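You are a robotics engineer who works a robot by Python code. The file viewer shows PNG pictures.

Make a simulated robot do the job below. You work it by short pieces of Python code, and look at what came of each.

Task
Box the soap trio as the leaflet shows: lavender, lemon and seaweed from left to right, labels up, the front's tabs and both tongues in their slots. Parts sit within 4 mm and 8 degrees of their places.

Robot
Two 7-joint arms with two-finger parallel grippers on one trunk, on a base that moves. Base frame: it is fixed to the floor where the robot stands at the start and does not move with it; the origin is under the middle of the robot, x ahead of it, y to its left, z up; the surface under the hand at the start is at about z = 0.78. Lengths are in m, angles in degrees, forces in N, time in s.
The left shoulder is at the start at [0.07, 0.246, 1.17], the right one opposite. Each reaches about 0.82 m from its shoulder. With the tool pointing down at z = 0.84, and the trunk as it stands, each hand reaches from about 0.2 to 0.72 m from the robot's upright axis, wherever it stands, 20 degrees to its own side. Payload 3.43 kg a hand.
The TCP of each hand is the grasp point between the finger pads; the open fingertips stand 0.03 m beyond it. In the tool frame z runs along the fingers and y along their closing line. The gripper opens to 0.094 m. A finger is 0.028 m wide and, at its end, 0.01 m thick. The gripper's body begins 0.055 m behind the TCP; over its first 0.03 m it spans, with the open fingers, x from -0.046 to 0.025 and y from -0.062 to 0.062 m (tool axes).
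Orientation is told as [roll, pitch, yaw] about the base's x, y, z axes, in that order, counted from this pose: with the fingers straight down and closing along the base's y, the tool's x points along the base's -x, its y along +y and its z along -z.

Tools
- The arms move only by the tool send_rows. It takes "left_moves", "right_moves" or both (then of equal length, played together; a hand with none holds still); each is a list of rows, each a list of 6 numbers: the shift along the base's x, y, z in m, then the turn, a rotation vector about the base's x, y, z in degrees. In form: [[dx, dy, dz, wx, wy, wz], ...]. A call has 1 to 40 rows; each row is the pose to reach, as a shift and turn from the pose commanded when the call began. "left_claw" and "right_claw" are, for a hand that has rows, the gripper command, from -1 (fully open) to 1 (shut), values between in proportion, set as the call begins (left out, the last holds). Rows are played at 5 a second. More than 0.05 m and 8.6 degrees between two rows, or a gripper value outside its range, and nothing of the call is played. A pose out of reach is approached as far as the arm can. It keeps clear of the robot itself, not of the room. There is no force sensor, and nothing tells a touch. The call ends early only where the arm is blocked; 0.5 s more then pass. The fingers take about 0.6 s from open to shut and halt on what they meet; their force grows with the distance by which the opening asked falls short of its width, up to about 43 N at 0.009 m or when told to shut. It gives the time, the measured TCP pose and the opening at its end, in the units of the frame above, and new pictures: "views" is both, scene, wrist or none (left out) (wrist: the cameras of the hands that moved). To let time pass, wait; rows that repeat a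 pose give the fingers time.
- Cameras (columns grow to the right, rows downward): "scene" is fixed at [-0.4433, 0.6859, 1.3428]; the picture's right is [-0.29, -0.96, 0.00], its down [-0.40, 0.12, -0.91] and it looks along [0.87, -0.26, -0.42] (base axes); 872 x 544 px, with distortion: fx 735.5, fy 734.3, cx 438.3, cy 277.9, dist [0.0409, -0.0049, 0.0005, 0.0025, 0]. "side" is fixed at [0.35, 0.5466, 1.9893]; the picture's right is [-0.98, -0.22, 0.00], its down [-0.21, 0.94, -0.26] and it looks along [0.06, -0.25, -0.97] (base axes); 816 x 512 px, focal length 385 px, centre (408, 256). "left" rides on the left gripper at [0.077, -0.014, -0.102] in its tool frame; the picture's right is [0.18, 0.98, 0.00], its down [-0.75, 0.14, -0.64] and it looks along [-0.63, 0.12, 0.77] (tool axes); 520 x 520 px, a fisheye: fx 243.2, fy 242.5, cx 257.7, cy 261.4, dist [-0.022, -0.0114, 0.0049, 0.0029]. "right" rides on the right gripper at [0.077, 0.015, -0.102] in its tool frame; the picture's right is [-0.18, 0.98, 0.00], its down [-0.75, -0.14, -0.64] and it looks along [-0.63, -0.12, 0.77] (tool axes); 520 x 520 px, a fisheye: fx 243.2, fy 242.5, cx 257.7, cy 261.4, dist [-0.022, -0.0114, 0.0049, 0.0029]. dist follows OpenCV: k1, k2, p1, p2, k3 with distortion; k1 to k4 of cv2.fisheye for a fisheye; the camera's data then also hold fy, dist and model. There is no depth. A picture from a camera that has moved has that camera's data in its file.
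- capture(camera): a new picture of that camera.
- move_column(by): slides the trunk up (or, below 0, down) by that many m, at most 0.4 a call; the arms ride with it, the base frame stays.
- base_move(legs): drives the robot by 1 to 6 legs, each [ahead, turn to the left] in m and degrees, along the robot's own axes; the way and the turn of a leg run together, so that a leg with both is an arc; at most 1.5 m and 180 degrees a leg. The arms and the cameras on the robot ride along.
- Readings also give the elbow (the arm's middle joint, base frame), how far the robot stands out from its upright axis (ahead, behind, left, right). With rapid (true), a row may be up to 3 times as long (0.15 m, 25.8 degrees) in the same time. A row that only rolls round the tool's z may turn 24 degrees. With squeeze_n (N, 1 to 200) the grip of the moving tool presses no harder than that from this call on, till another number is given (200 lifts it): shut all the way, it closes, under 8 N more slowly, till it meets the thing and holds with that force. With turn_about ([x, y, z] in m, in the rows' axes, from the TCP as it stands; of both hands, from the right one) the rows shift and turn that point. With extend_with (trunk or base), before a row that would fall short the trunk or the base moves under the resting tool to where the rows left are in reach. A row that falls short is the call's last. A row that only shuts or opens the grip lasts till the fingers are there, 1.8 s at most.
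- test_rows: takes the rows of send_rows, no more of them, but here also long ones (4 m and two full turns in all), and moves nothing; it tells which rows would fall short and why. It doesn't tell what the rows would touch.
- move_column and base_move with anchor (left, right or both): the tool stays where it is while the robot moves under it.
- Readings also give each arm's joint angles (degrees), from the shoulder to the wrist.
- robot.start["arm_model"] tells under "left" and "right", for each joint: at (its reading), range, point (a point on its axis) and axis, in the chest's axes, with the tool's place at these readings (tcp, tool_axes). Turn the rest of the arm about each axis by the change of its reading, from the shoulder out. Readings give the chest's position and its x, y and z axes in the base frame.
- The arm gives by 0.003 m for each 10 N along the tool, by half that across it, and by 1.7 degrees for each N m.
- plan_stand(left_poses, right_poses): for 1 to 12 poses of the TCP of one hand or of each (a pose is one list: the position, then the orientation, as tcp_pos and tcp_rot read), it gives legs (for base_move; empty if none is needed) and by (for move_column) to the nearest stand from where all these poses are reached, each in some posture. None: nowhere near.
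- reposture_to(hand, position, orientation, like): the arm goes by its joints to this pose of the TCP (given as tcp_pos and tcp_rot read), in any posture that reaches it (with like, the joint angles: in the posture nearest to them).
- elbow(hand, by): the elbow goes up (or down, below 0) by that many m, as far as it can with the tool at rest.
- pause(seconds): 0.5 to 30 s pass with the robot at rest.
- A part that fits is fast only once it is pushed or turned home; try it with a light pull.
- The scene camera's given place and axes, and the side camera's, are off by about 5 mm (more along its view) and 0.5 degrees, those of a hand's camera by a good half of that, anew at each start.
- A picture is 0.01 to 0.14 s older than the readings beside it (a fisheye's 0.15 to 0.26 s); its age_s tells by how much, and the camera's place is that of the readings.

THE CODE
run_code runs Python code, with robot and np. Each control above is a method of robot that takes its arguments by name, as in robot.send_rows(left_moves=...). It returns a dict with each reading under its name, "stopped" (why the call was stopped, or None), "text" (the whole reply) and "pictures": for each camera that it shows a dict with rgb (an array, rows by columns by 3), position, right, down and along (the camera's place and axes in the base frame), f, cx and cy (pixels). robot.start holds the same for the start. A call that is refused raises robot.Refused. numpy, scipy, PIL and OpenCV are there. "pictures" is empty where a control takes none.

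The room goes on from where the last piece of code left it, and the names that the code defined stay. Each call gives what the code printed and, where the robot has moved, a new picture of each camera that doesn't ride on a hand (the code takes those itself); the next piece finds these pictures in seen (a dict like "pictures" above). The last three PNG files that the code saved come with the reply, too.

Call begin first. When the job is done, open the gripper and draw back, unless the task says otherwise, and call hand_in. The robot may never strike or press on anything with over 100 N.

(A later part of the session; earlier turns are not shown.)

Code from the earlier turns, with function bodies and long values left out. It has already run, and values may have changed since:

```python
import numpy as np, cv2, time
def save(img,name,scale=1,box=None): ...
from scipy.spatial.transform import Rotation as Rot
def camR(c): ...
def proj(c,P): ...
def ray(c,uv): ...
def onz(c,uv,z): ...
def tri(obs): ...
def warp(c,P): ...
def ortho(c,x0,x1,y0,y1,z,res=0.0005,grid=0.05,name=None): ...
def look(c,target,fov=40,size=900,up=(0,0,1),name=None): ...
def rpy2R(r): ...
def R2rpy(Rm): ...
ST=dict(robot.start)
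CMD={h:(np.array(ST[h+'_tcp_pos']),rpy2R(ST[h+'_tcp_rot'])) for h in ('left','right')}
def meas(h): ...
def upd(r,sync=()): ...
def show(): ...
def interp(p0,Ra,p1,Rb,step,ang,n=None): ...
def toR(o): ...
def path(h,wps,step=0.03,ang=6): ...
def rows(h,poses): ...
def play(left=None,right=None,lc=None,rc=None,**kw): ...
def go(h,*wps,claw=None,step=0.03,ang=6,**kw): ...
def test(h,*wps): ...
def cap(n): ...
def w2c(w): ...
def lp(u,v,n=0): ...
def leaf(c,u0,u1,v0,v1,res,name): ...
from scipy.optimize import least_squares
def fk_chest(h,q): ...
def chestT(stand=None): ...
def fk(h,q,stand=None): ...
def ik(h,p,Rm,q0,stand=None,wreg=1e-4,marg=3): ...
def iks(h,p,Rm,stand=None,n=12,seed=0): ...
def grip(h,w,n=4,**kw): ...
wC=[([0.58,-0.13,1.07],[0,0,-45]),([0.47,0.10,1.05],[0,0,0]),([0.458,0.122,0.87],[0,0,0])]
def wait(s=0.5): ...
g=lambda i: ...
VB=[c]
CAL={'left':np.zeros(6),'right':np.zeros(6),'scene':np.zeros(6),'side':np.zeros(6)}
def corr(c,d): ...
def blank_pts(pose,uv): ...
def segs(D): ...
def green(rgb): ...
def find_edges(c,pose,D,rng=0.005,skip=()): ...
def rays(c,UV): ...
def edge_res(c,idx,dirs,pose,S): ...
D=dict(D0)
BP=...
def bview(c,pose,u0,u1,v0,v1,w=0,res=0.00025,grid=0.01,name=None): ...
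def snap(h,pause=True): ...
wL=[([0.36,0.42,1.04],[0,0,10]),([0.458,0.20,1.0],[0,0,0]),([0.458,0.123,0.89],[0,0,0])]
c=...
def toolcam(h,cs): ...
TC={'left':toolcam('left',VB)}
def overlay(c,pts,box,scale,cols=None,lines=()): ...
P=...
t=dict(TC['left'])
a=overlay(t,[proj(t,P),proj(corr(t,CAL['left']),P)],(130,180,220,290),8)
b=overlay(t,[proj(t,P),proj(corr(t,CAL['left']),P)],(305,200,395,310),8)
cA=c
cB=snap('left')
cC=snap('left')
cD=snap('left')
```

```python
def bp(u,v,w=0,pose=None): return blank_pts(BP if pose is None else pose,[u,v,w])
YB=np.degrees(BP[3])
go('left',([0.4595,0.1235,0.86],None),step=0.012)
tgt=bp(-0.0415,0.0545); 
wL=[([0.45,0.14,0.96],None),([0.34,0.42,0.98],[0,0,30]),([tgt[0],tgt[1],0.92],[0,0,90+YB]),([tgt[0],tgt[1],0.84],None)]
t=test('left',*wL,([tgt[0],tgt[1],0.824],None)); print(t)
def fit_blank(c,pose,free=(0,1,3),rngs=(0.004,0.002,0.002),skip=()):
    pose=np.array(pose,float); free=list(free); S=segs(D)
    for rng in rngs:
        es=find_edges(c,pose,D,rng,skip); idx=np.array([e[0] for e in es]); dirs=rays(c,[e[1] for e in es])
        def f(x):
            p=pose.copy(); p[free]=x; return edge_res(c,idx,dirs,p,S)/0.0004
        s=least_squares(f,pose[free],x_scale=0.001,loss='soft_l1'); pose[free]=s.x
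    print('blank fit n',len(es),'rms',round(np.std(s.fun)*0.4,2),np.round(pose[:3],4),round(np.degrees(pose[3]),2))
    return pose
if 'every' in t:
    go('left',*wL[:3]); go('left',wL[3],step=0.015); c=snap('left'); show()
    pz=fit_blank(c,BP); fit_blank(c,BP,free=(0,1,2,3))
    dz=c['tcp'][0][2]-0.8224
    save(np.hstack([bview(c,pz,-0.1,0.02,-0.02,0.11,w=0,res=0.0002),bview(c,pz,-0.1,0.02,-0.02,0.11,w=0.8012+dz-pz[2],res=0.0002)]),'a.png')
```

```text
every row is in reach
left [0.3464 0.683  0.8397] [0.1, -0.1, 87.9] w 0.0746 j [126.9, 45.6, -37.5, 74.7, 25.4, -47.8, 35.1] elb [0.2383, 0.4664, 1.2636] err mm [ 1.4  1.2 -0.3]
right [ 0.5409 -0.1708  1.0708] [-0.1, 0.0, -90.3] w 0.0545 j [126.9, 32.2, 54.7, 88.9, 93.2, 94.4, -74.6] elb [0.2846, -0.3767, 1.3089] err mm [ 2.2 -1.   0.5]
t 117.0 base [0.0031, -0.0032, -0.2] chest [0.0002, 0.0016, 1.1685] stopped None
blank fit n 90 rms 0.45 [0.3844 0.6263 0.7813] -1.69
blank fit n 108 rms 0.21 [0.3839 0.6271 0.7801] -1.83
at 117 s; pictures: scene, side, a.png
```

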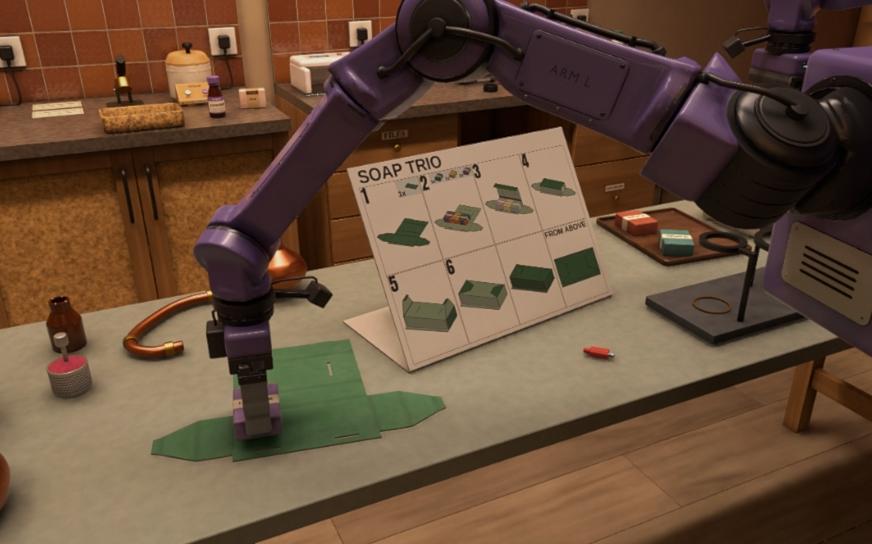

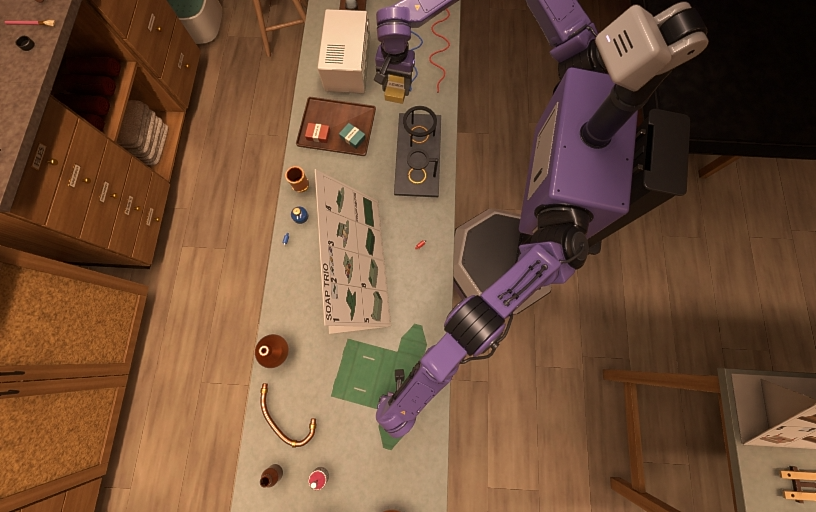

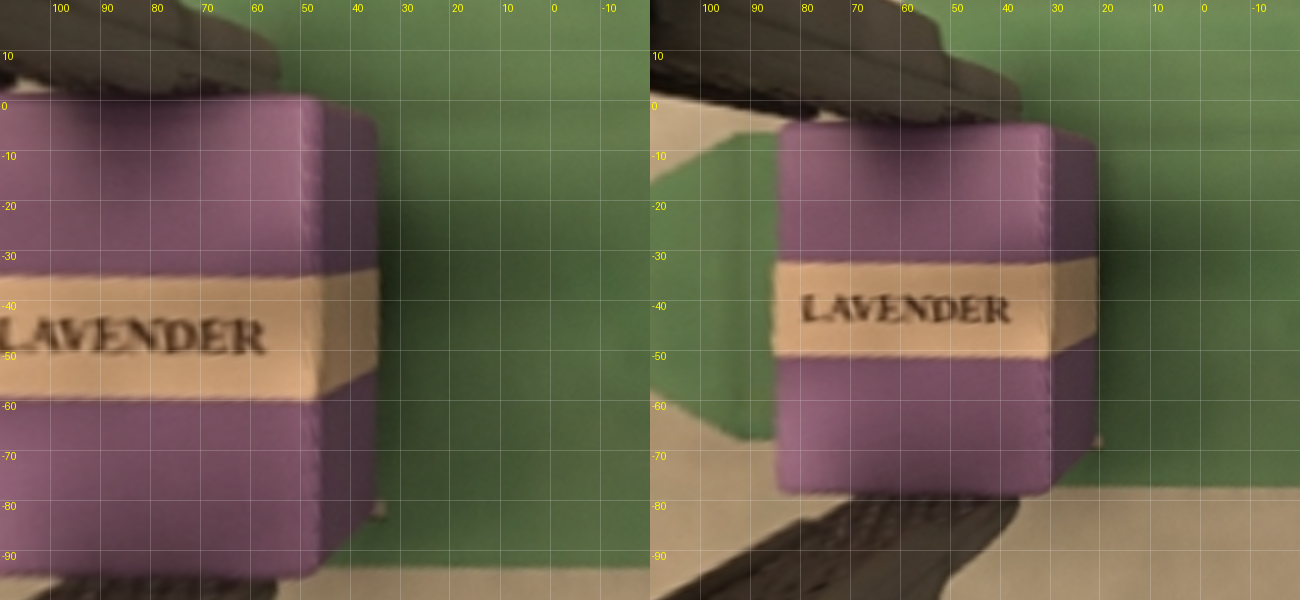

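```python
p=CMD['left'][0].copy(); p[1]-=0.0003
go('left',([p[0],p[1],0.829],None),step=0.006)
go('left',([p[0],p[1],0.8235],None),step=0.002); print(ST['left_tcp_pos'])
grip('left',0.09)
go('left',([p[0],p[1],0.87],None),step=0.012)
c=snap('left'); pz=fit_blank(c,BP,free=(0,1,2,3))
save(np.hstack([bview(c,pz,-0.1,0.02,-0.02,0.11,w=0,res=0.0002),bview(c,pz,-0.1,0.02,-0.02,0.11,w=0.0235,res=0.0002)]),'a.png')
go('left',([0.33,0.64,0.97],[0,0,60]))
wR=[([0.50,-0.05,1.07],[0,0,-90]),([0.458,0.124,1.04],None),([0.458,0.124,0.86],None)]
print(test('right',*wR,([0.458,0.124,0.822],None)))
```

```text
[0.3458, 0.6827, 0.8239]
blank fit n 148 rms 0.15 [0.3838 0.6246 0.7802] -1.89
every row is in reach
at 123 s; pictures: scene, side, a.png
```

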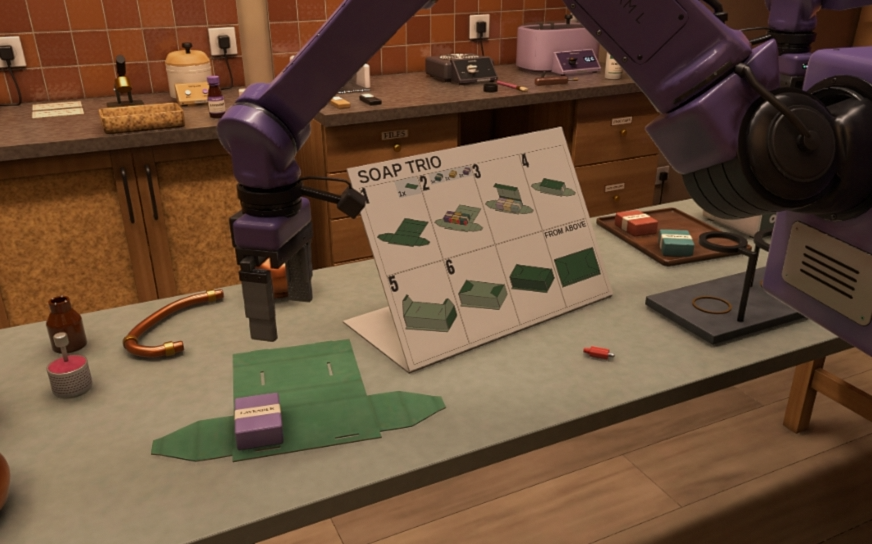

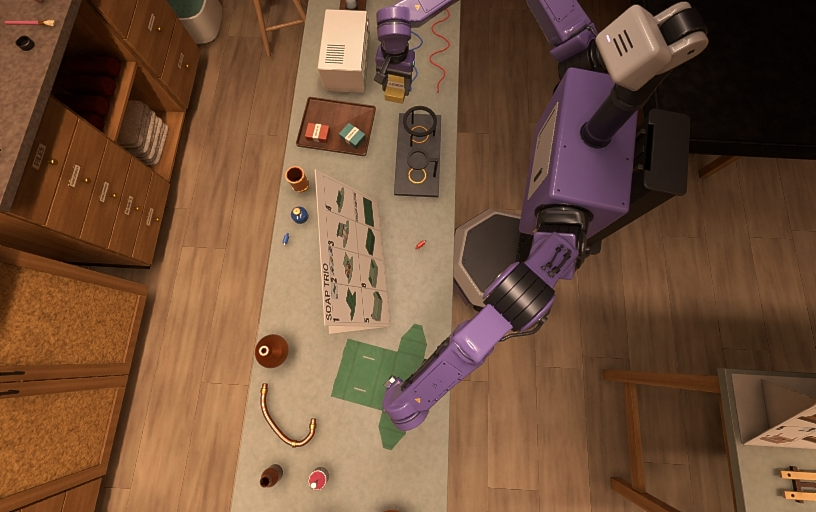

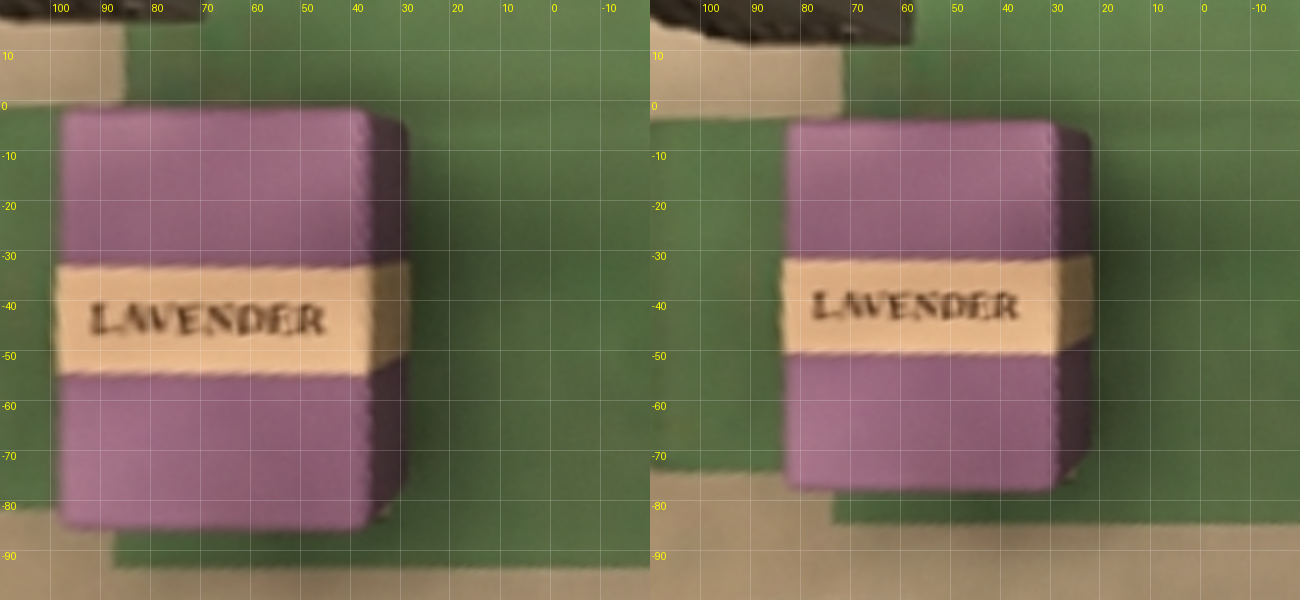

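```python
go('right',*wR); go('right',([0.458,0.124,0.828],None),step=0.01); go('right',([0.458,0.124,0.8205],None),step=0.002); print(ST['right_tcp_pos'])
grip('right',0.08)
go('right',([0.458,0.124,0.88],None),step=0.015)
go('right',([0.458,0.124,1.04],None),([0.50,-0.05,1.07],[0,0,-90]),([0.53,-0.18,1.08],[0,0,-90]),claw=-1)
wL=[([0.36,0.42,1.02],[0,0,10]),([0.458,0.20,1.0],[0,0,0]),([0.458,0.123,0.86],[0,0,0])]
t=test('left',*wL,([0.458,0.123,0.824],[0,0,0])); print(t)
if 'every' in t:
    go('left',*wL,claw=-1); c=snap('left'); show()
    ortho(c,0.40,0.52,0.05,0.20,0.8012,res=0.0002,grid=0.01,name='a.png')
```

```text
[0.4614, 0.1213, 0.8208]
every row is in reach
left [0.4582 0.1231 0.8604] [0.0, 0.1, 0.2] w 0.0934 j [133.8, -15.1, 10.4, 106.5, 13.9, -29.8, 20.5] elb [0.2894, 0.1677, 1.3416] err mm [0.2 0.1 0.4]
right [ 0.5333 -0.1827  1.0808] [0.0, 0.0, -89.8] w 0.0935 j [128.7, 34.7, 54.8, 91.1, 92.0, 96.3, -75.9] elb [0.2752, -0.3933, 1.3148] err mm [ 3.3 -2.7  0.8]
t 142.2 base [0.0031, -0.0032, -0.2] chest [-0.0005, 0.0014, 1.1678] stopped None
at 142 s; pictures: scene, side, a.png
```

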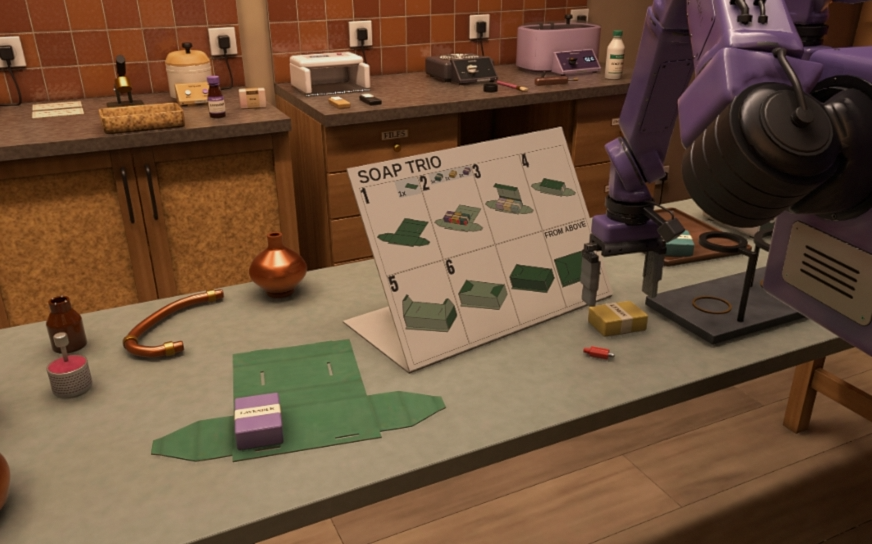

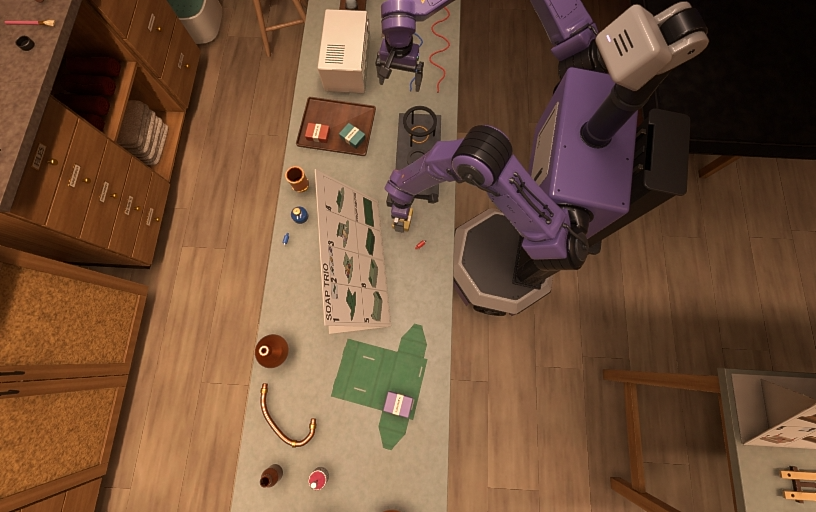

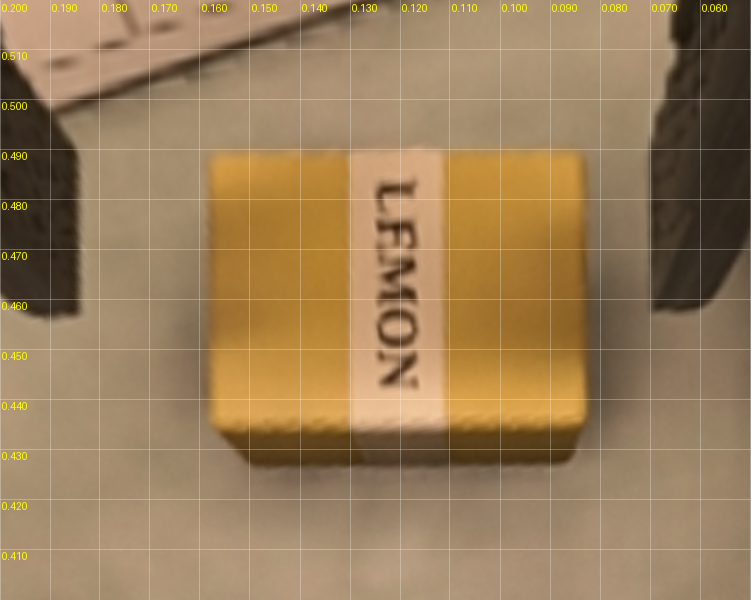

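```python
go('left',([0.4612,0.1205,0.845],[0,0,0.5]),step=0.015)
go('left',([0.4612,0.1205,0.824],None),step=0.01)
grip('left',0,n=6,squeeze_n=20); print(ST['left_width'],ST['left_tcp_pos']); zg=ST['left_tcp_pos'][2]
go('left',([0.4612,0.1205,0.86],None),step=0.012)
tgt=bp(-0.0415,-0.005)
wL=[([0.45,0.14,0.96],None),([0.34,0.42,0.98],[0,0,30]),([tgt[0],tgt[1],0.92],[0,0,90+YB]),([tgt[0],tgt[1],0.86],None)]
t=test('left',*wL,([tgt[0],tgt[1],0.824],None)); print(t)
if 'every' in t:
    go('left',*wL[:3]); go('left',wL[3],step=0.015); go('left',([tgt[0],tgt[1],0.830],None),step=0.008); c=snap('left'); show()
    pz=fit_blank(c,BP,free=(0,1,2,3))
    dz=c['tcp'][0][2]-zg-0.0015
    save(np.hstack([bview(c,pz,-0.1,0.02,-0.06,0.09,w=0.0235,res=0.0002),bview(c,pz,-0.1,0.02,-0.06,0.09,w=0.0235+dz,res=0.0002)]),'a.png')
```

```text
0.0743 [0.4612, 0.1215, 0.825]
every row is in reach
left [0.3434 0.6244 0.8306] [0.0, 0.3, 87.8] w 0.0743 j [130.8, 39.9, -37.7, 88.9, 24.4, -37.7, 33.2] elb [0.2477, 0.4449, 1.2852] err mm [0.3 2.  0.6]
right [ 0.5333 -0.1825  1.0812] [-0.1, -0.1, -89.8] w 0.0935 j [128.7, 34.7, 54.8, 91.1, 92.0, 96.3, -75.9] elb [0.2752, -0.3933, 1.3148] err mm [ 3.3 -2.5  1.2]
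t 156.7 base [0.0031, -0.0032, -0.2] chest [0.0005, 0.0004, 1.1669] stopped None
blank fit n 116 rms 0.32 [0.3848 0.6253 0.7802] -1.85
at 157 s; pictures: scene, side, a.png
```

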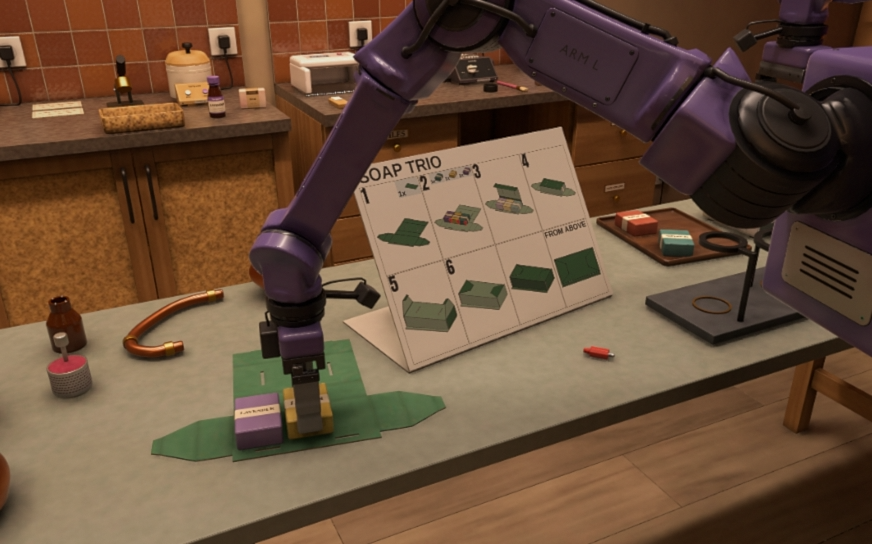

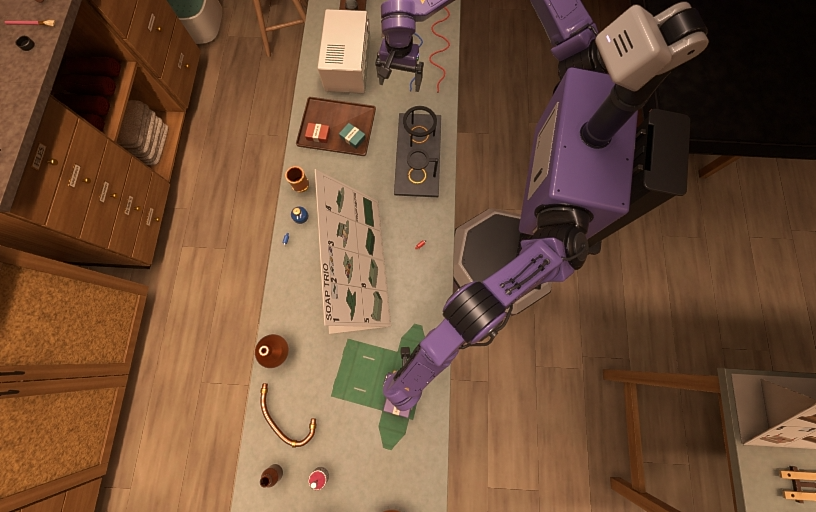

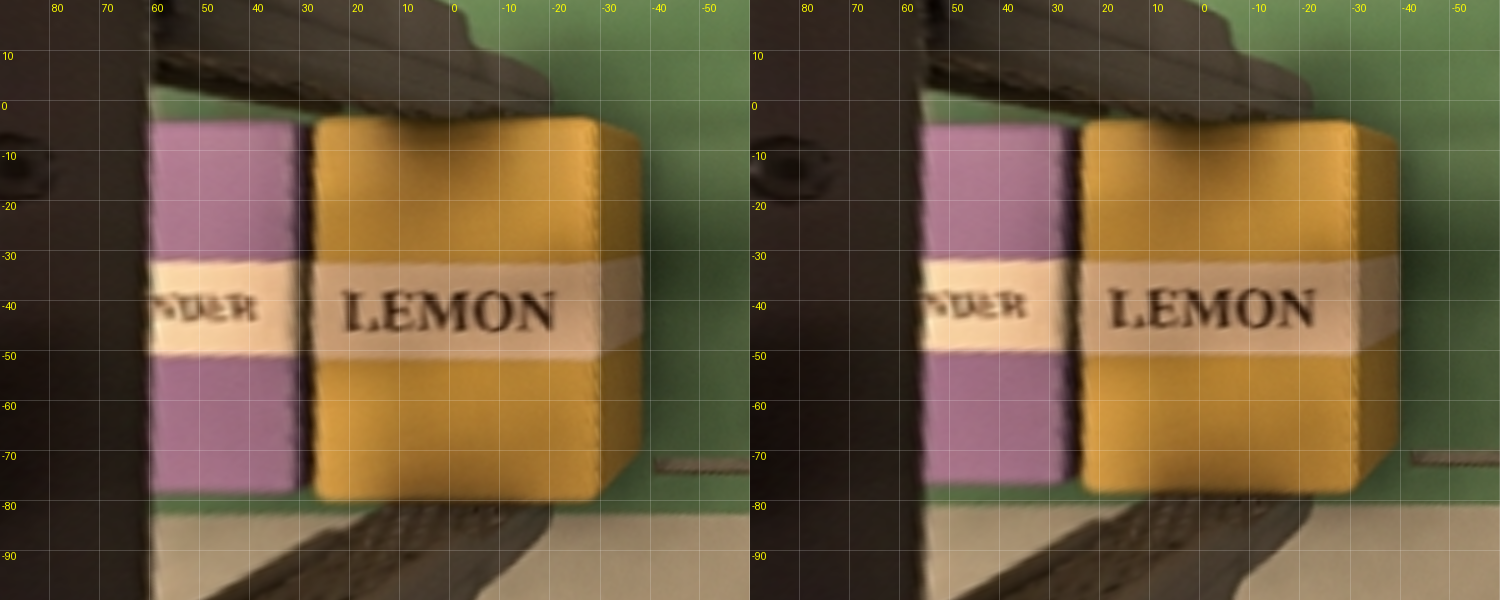

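```python
p=CMD['left'][0].copy(); p[1]+=0.0032; p[0]+=0.0001
go('left',([p[0],p[1],0.828],None),step=0.002)
go('left',([p[0],p[1],0.8243],None),step=0.0015); print(ST['left_tcp_pos'])
grip('left',0.09)
go('left',([p[0],p[1],0.87],None),step=0.012)
go('left',([p[0],p[1]+0.04,0.89],None),step=0.02)
c=snap('left'); pz=fit_blank(c,BP,free=(0,1,2,3))
save(bview(c,pz,-0.1,0.02,-0.09,0.11,w=0.0235,res=0.0002),'a.png')
go('left',([0.20,0.62,1.06],[0,0,30]))
r=upd(robot.base_move(legs=[[0.14,0]]),('left','right')); show()
w=[([0.697,-0.137,1.0],[0,0,-100]),([0.697,-0.137,0.88],[0,0,-113.5])]
print(test('right',*w,([0.697,-0.137,0.825],None)))
```

```text
[0.3448, 0.6272, 0.8266]
blank fit n 166 rms 0.15 [0.384  0.6253 0.7816] -1.79
left [0.3378 0.6179 1.0581] [-0.1, 0.3, 30.0] w 0.0896 j [166.6, 14.1, -72.8, 111.3, 27.4, -61.0, -33.2] elb [0.2793, 0.3426, 1.4325] err mm [0. 0. 0.]
right [ 0.6708 -0.1841  1.0795] [-0.1, -0.1, -89.8] w 0.0935 j [128.7, 34.7, 54.8, 91.1, 92.0, 96.3, -75.9] elb [0.4086, -0.3949, 1.3127] err mm [0. 0. 0.]
t 167.0 base [0.1324, -0.0021, -0.4] chest [0.1372, -0.0003, 1.1684] stopped None
every row is in reach
at 167 s; pictures: scene, side, a.png
```

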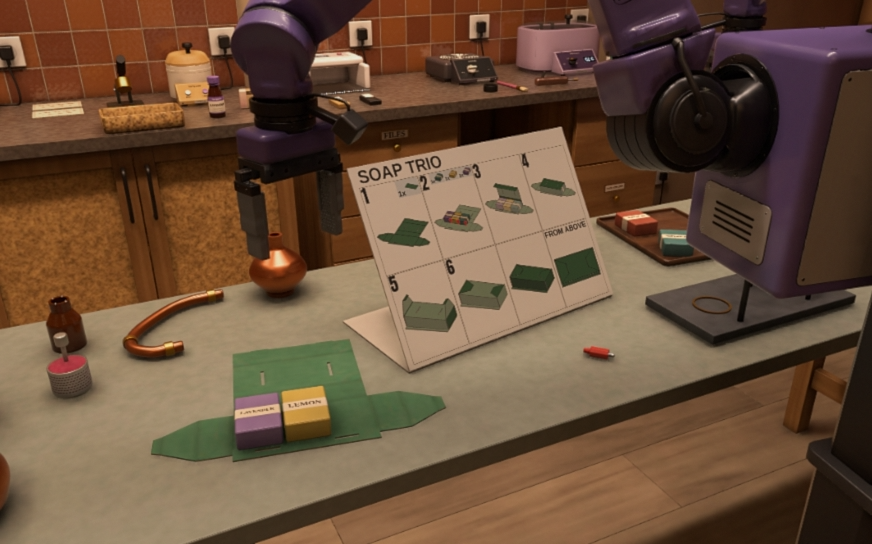

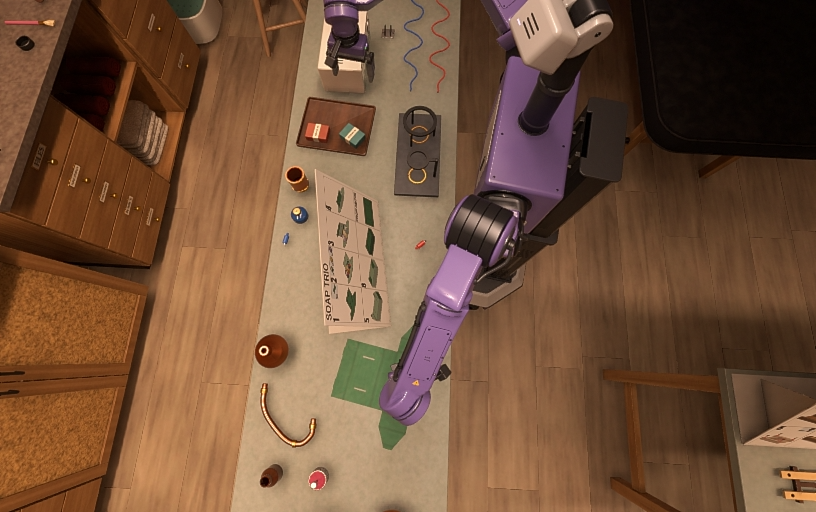

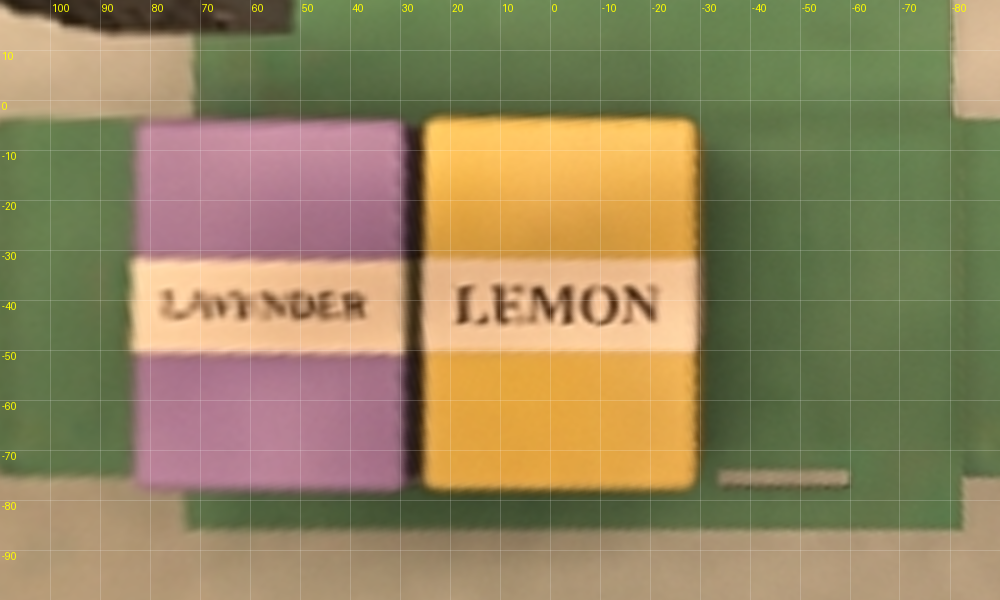

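```python
go('right',*w); c=snap('right'); show()
ortho(c,0.63,0.77,-0.21,-0.07,0.812,res=0.0002,grid=0.01,name='a.png')
t=dict(toolcam('right',[c])); t['rgb']=np.clip(c['rgb']*1.6,0,255).astype(np.uint8)
a=overlay(t,[proj(t,P)],(125,200,215,310),8)
b=overlay(t,[proj(t,P)],(315,180,405,290),8)
save(np.hstack([a,b]),'b.png')
```

```text
left [0.3354 0.6183 1.059 ] [-0.1, 0.2, 30.0] w 0.0896 j [166.6, 14.1, -72.8, 111.3, 27.4, -61.0, -33.2] elb [0.2793, 0.3426, 1.4325] err mm [-2.4  0.4  0.9]
right [ 0.6946 -0.1361  0.881 ] [0.1, 0.2, -113.4] w 0.0935 j [103.5, 24.2, 54.3, 81.6, 87.8, 74.0, -38.7] elb [0.4706, -0.3468, 1.212] err mm [-2.4  0.9  1. ]
t 169.7 base [0.1323, -0.0021, -0.4] chest [0.1359, 0.0005, 1.1687] stopped None
at 170 s; pictures: scene, side, a.png, b.png
```

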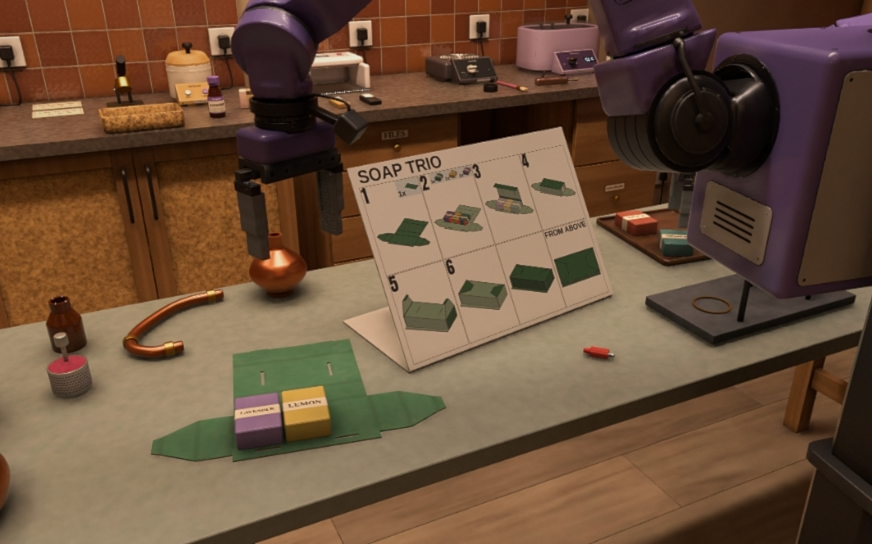

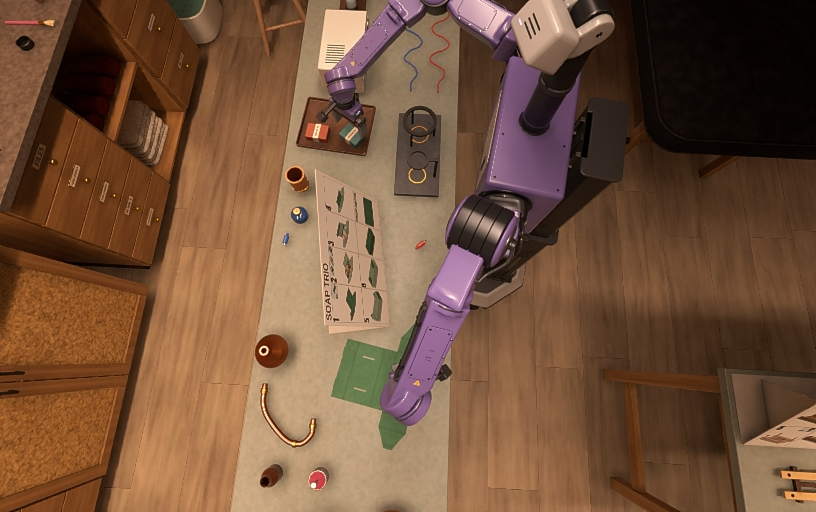

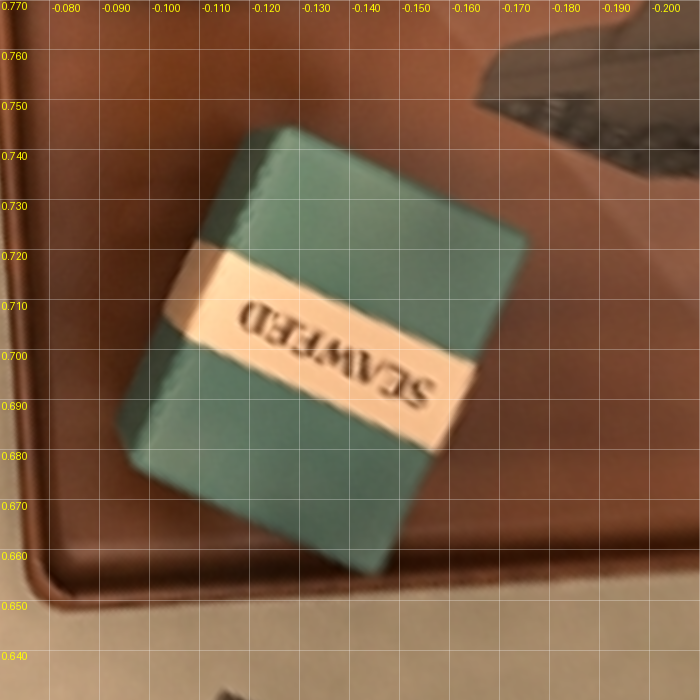

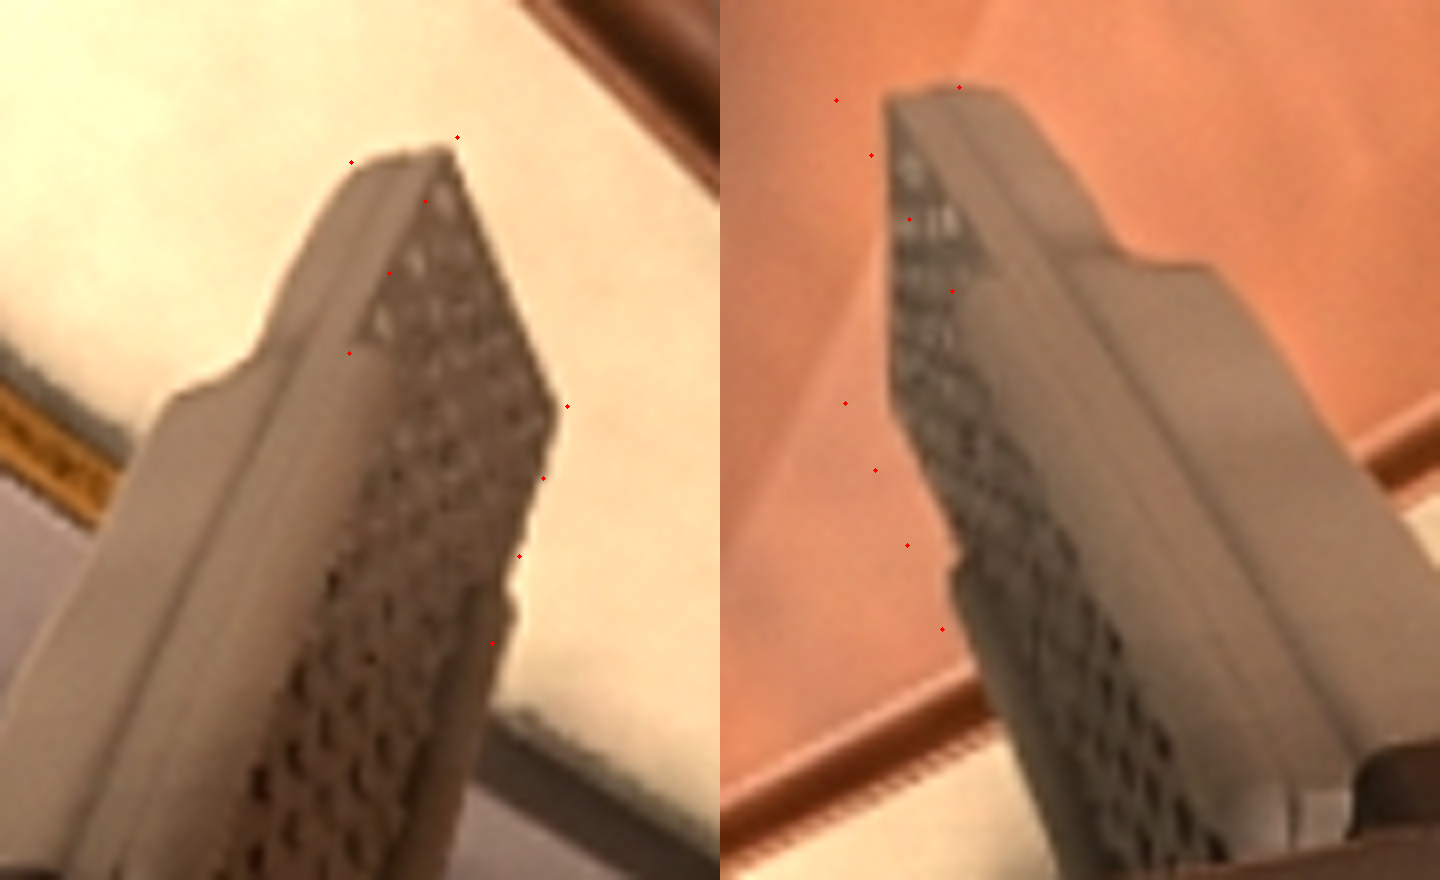

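```python
go('right',([0.6995,-0.136,0.86],[0,0,-114.3]))
go('right',([0.6995,-0.136,0.826],None),step=0.012)
grip('right',0,n=6,squeeze_n=20); print(ST['right_width'],ST['right_tcp_pos']); zg=ST['right_tcp_pos'][2]
go('right',([0.6995,-0.136,0.86],None),step=0.01)
go('right',([0.69,-0.15,1.02],None))
t=test('right',*wC,([0.458,0.122,0.82],None)); print(t)
if 'every' in t:
    go('right',*wC); go('right',([0.458,0.122,0.828],None),step=0.01); go('right',([0.458,0.122,0.8205],None),step=0.002); print(ST['right_tcp_pos'])
    grip('right',0.094)
    go('right',([0.458,0.122,0.88],None),step=0.015)
    go('right',([0.47,0.10,1.05],[0,0,0]),([0.56,-0.13,1.08],[0,0,-30]),([0.55,-0.2,1.10],[0,0,-30]))
    r=upd(robot.base_move(legs=[[-0.135,0]]),('left','right')); show()
```

```text
0.0744 [0.6983, -0.1346, 0.8273]
every row is in reach
[0.4562, 0.1228, 0.8219]
left [0.1972 0.6185 1.0598] [-0.2, 0.1, 30.0] w 0.0896 j [166.6, 14.0, -72.9, 111.2, 27.4, -61.1, -33.2] elb [0.1434, 0.3423, 1.4302] err mm [0. 0. 0.]
right [ 0.4082 -0.1952  1.1015] [0.2, 0.0, -30.0] w 0.0933 j [141.3, 52.1, 55.4, 119.5, 88.4, 101.2, -125.4] elb [0.2031, -0.4611, 1.312] err mm [0. 0. 0.]
t 194.1 base [-0.0041, 0.0039, -0.6] chest [-0.0027, 0.0012, 1.1678] stopped None
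at 194 s; pictures: scene, side
```

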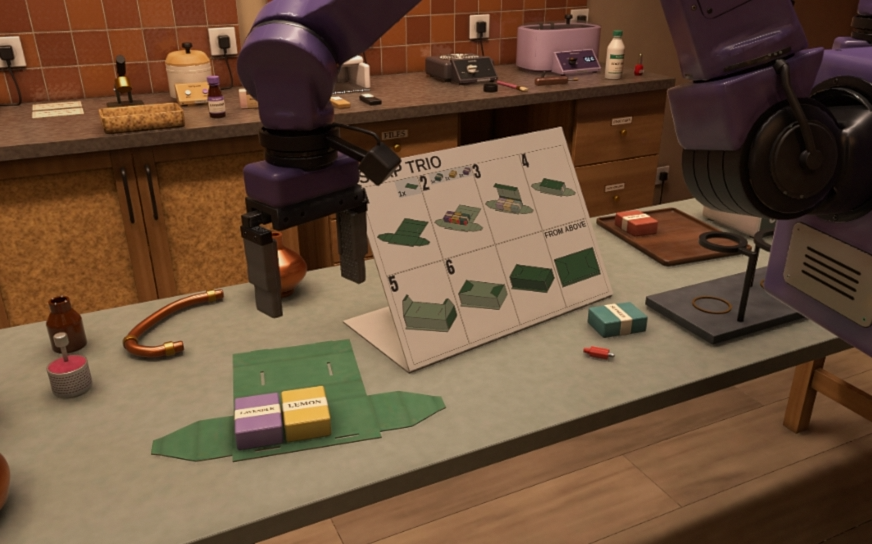

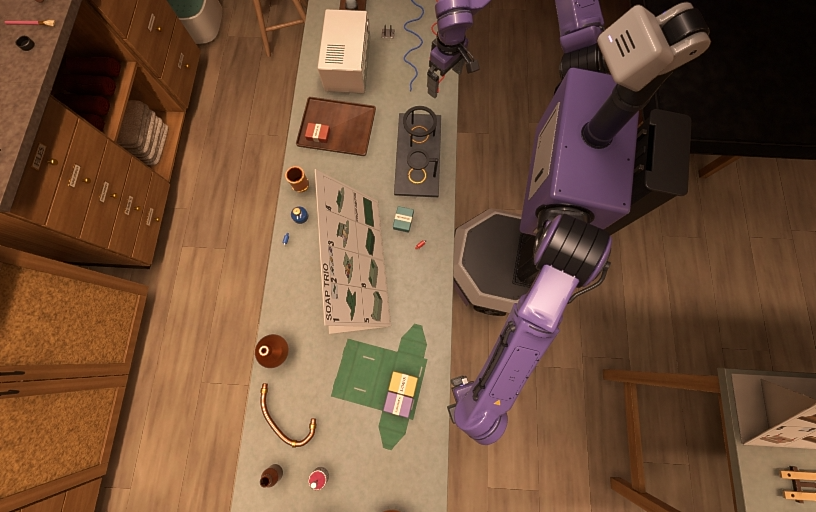

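```python
BP=np.array([0.3843,0.6256,0.7808,np.radians(-1.83)]); YB=np.degrees(BP[3])
tgt=bp(-0.041,-0.002)
go('left',([tgt[0],tgt[1],0.92],[0,0,90+YB]),claw=-1); go('left',([tgt[0],tgt[1],0.85],None),step=0.015); c=snap('left'); show()
go('left',([tgt[0],tgt[1],0.826],None),step=0.008); c=snap('left')
pz=fit_blank(c,BP,free=(0,1,2,3))
save(bview(c,pz,-0.11,0.03,-0.06,0.07,w=0.0235,res=0.0002),'a.png')
```

```text
left [0.3464 0.625  0.8487] [0.3, 0.3, 88.0] w 0.0937 j [121.7, 27.7, -46.0, 89.3, 55.1, -47.5, 19.0] elb [0.2912, 0.398, 1.2796] err mm [ 3.1  0.1 -1.3]
right [ 0.4108 -0.1991  1.1014] [0.2, 0.1, -30.0] w 0.0933 j [141.3, 52.1, 55.4, 119.5, 88.4, 101.2, -125.4] elb [0.2031, -0.4611, 1.312] err mm [ 2.6 -3.9 -0.1]
t 199.0 base [-0.004, 0.004, -0.6] chest [-0.0003, 0.0004, 1.1661] stopped None
blank fit n 114 rms 0.26 [0.384  0.6249 0.7812] -1.83
at 201 s; pictures: scene, side, a.png
```

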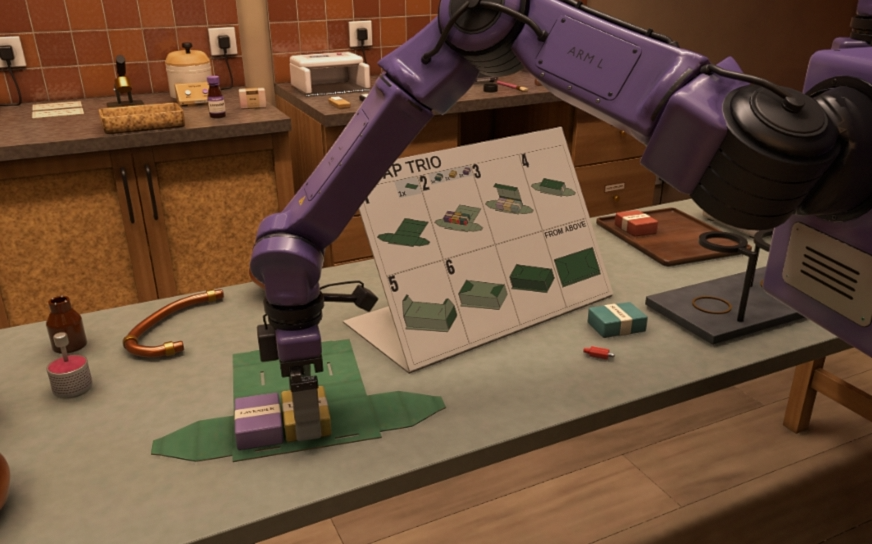

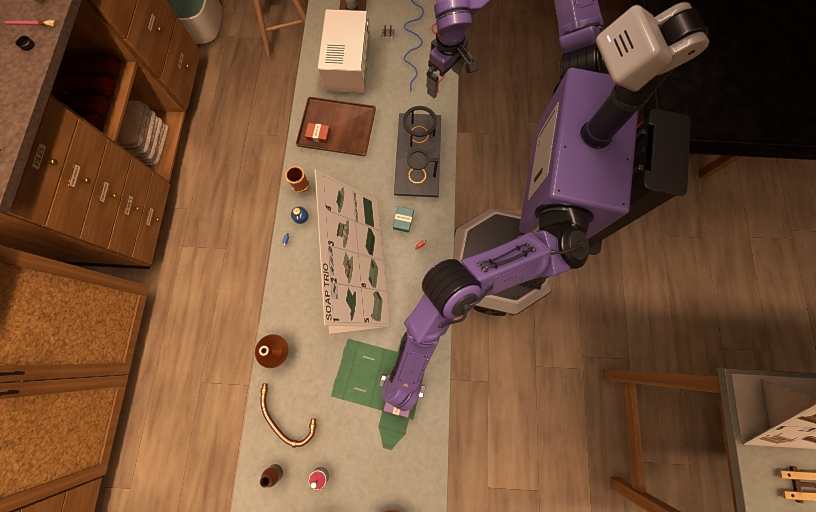

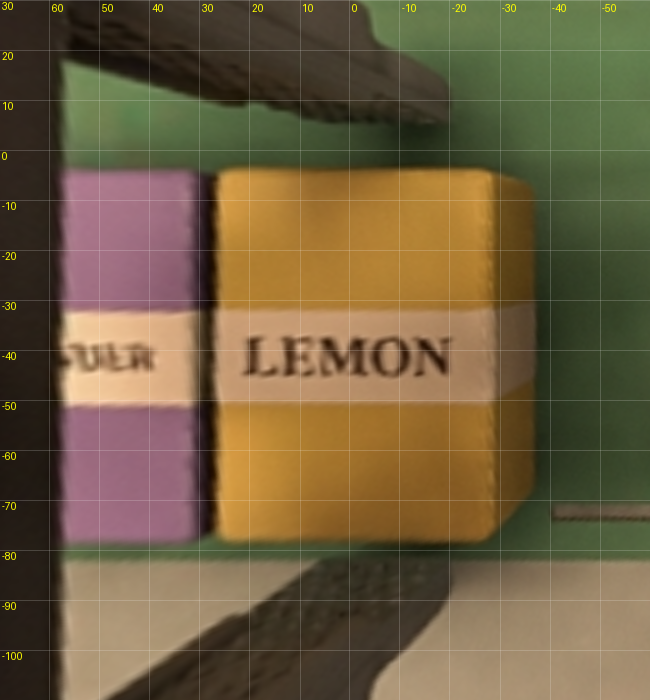

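```python
p=CMD['left'][0].copy(); p[0]-=0.0018
go('left',(p,None)); grip('left',0,n=6,squeeze_n=15); print(ST['left_tcp_pos'])
go('left',(p+[0,0,0.003],None),(p+[0,0.0016,0.003],None),(p+[0,0.0016,-0.0003],None),step=0.0015); print(ST['left_tcp_pos'])
grip('left',0.09)
go('left',([p[0],p[1],0.87],None),step=0.012)
go('left',([p[0],p[1]+0.06,0.89],None),step=0.02)
c=snap('left'); pz=fit_blank(c,BP,free=(0,1,2,3))
save(bview(c,pz,-0.1,0.02,-0.09,0.11,w=0.023,res=0.0002),'a.png')
wL=[([0.34,0.62,0.98],[0,0,60]),([0.36,0.42,1.02],[0,0,10]),([0.458,0.20,1.0],[0,0,0]),([0.458,0.123,0.86],[0,0,0])]
t=test('left',*wL,([0.458,0.123,0.824],[0,0,0])); print(t)
if 'every' in t:
    go('left',*wL,claw=-1); c=snap('left'); show()
    ortho(c,0.40,0.52,0.05,0.20,0.8012,res=0.0002,grid=0.01,name='b.png')
```

```text
[0.3441, 0.6253, 0.8254]
[0.3442, 0.6253, 0.8249]
blank fit n 153 rms 0.15 [0.384  0.6257 0.7807] -1.77
every row is in reach
left [0.4598 0.1227 0.8587] [0.1, 0.1, 0.2] w 0.0937 j [133.4, -15.2, 10.3, 105.8, 13.4, -29.9, 21.2] elb [0.2902, 0.1608, 1.339] err mm [ 1.8 -0.3 -1.3]
right [ 0.4109 -0.1976  1.1001] [0.2, 0.1, -30.0] w 0.0933 j [141.2, 52.1, 55.4, 119.5, 88.4, 101.1, -125.3] elb [0.2043, -0.461, 1.3121] err mm [ 2.7 -2.4 -1.4]
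t 217.0 base [-0.004, 0.004, -0.6] chest [-0.0009, 0.0005, 1.1676] stopped None
at 217 s; pictures: scene, side, a.png, b.png
```

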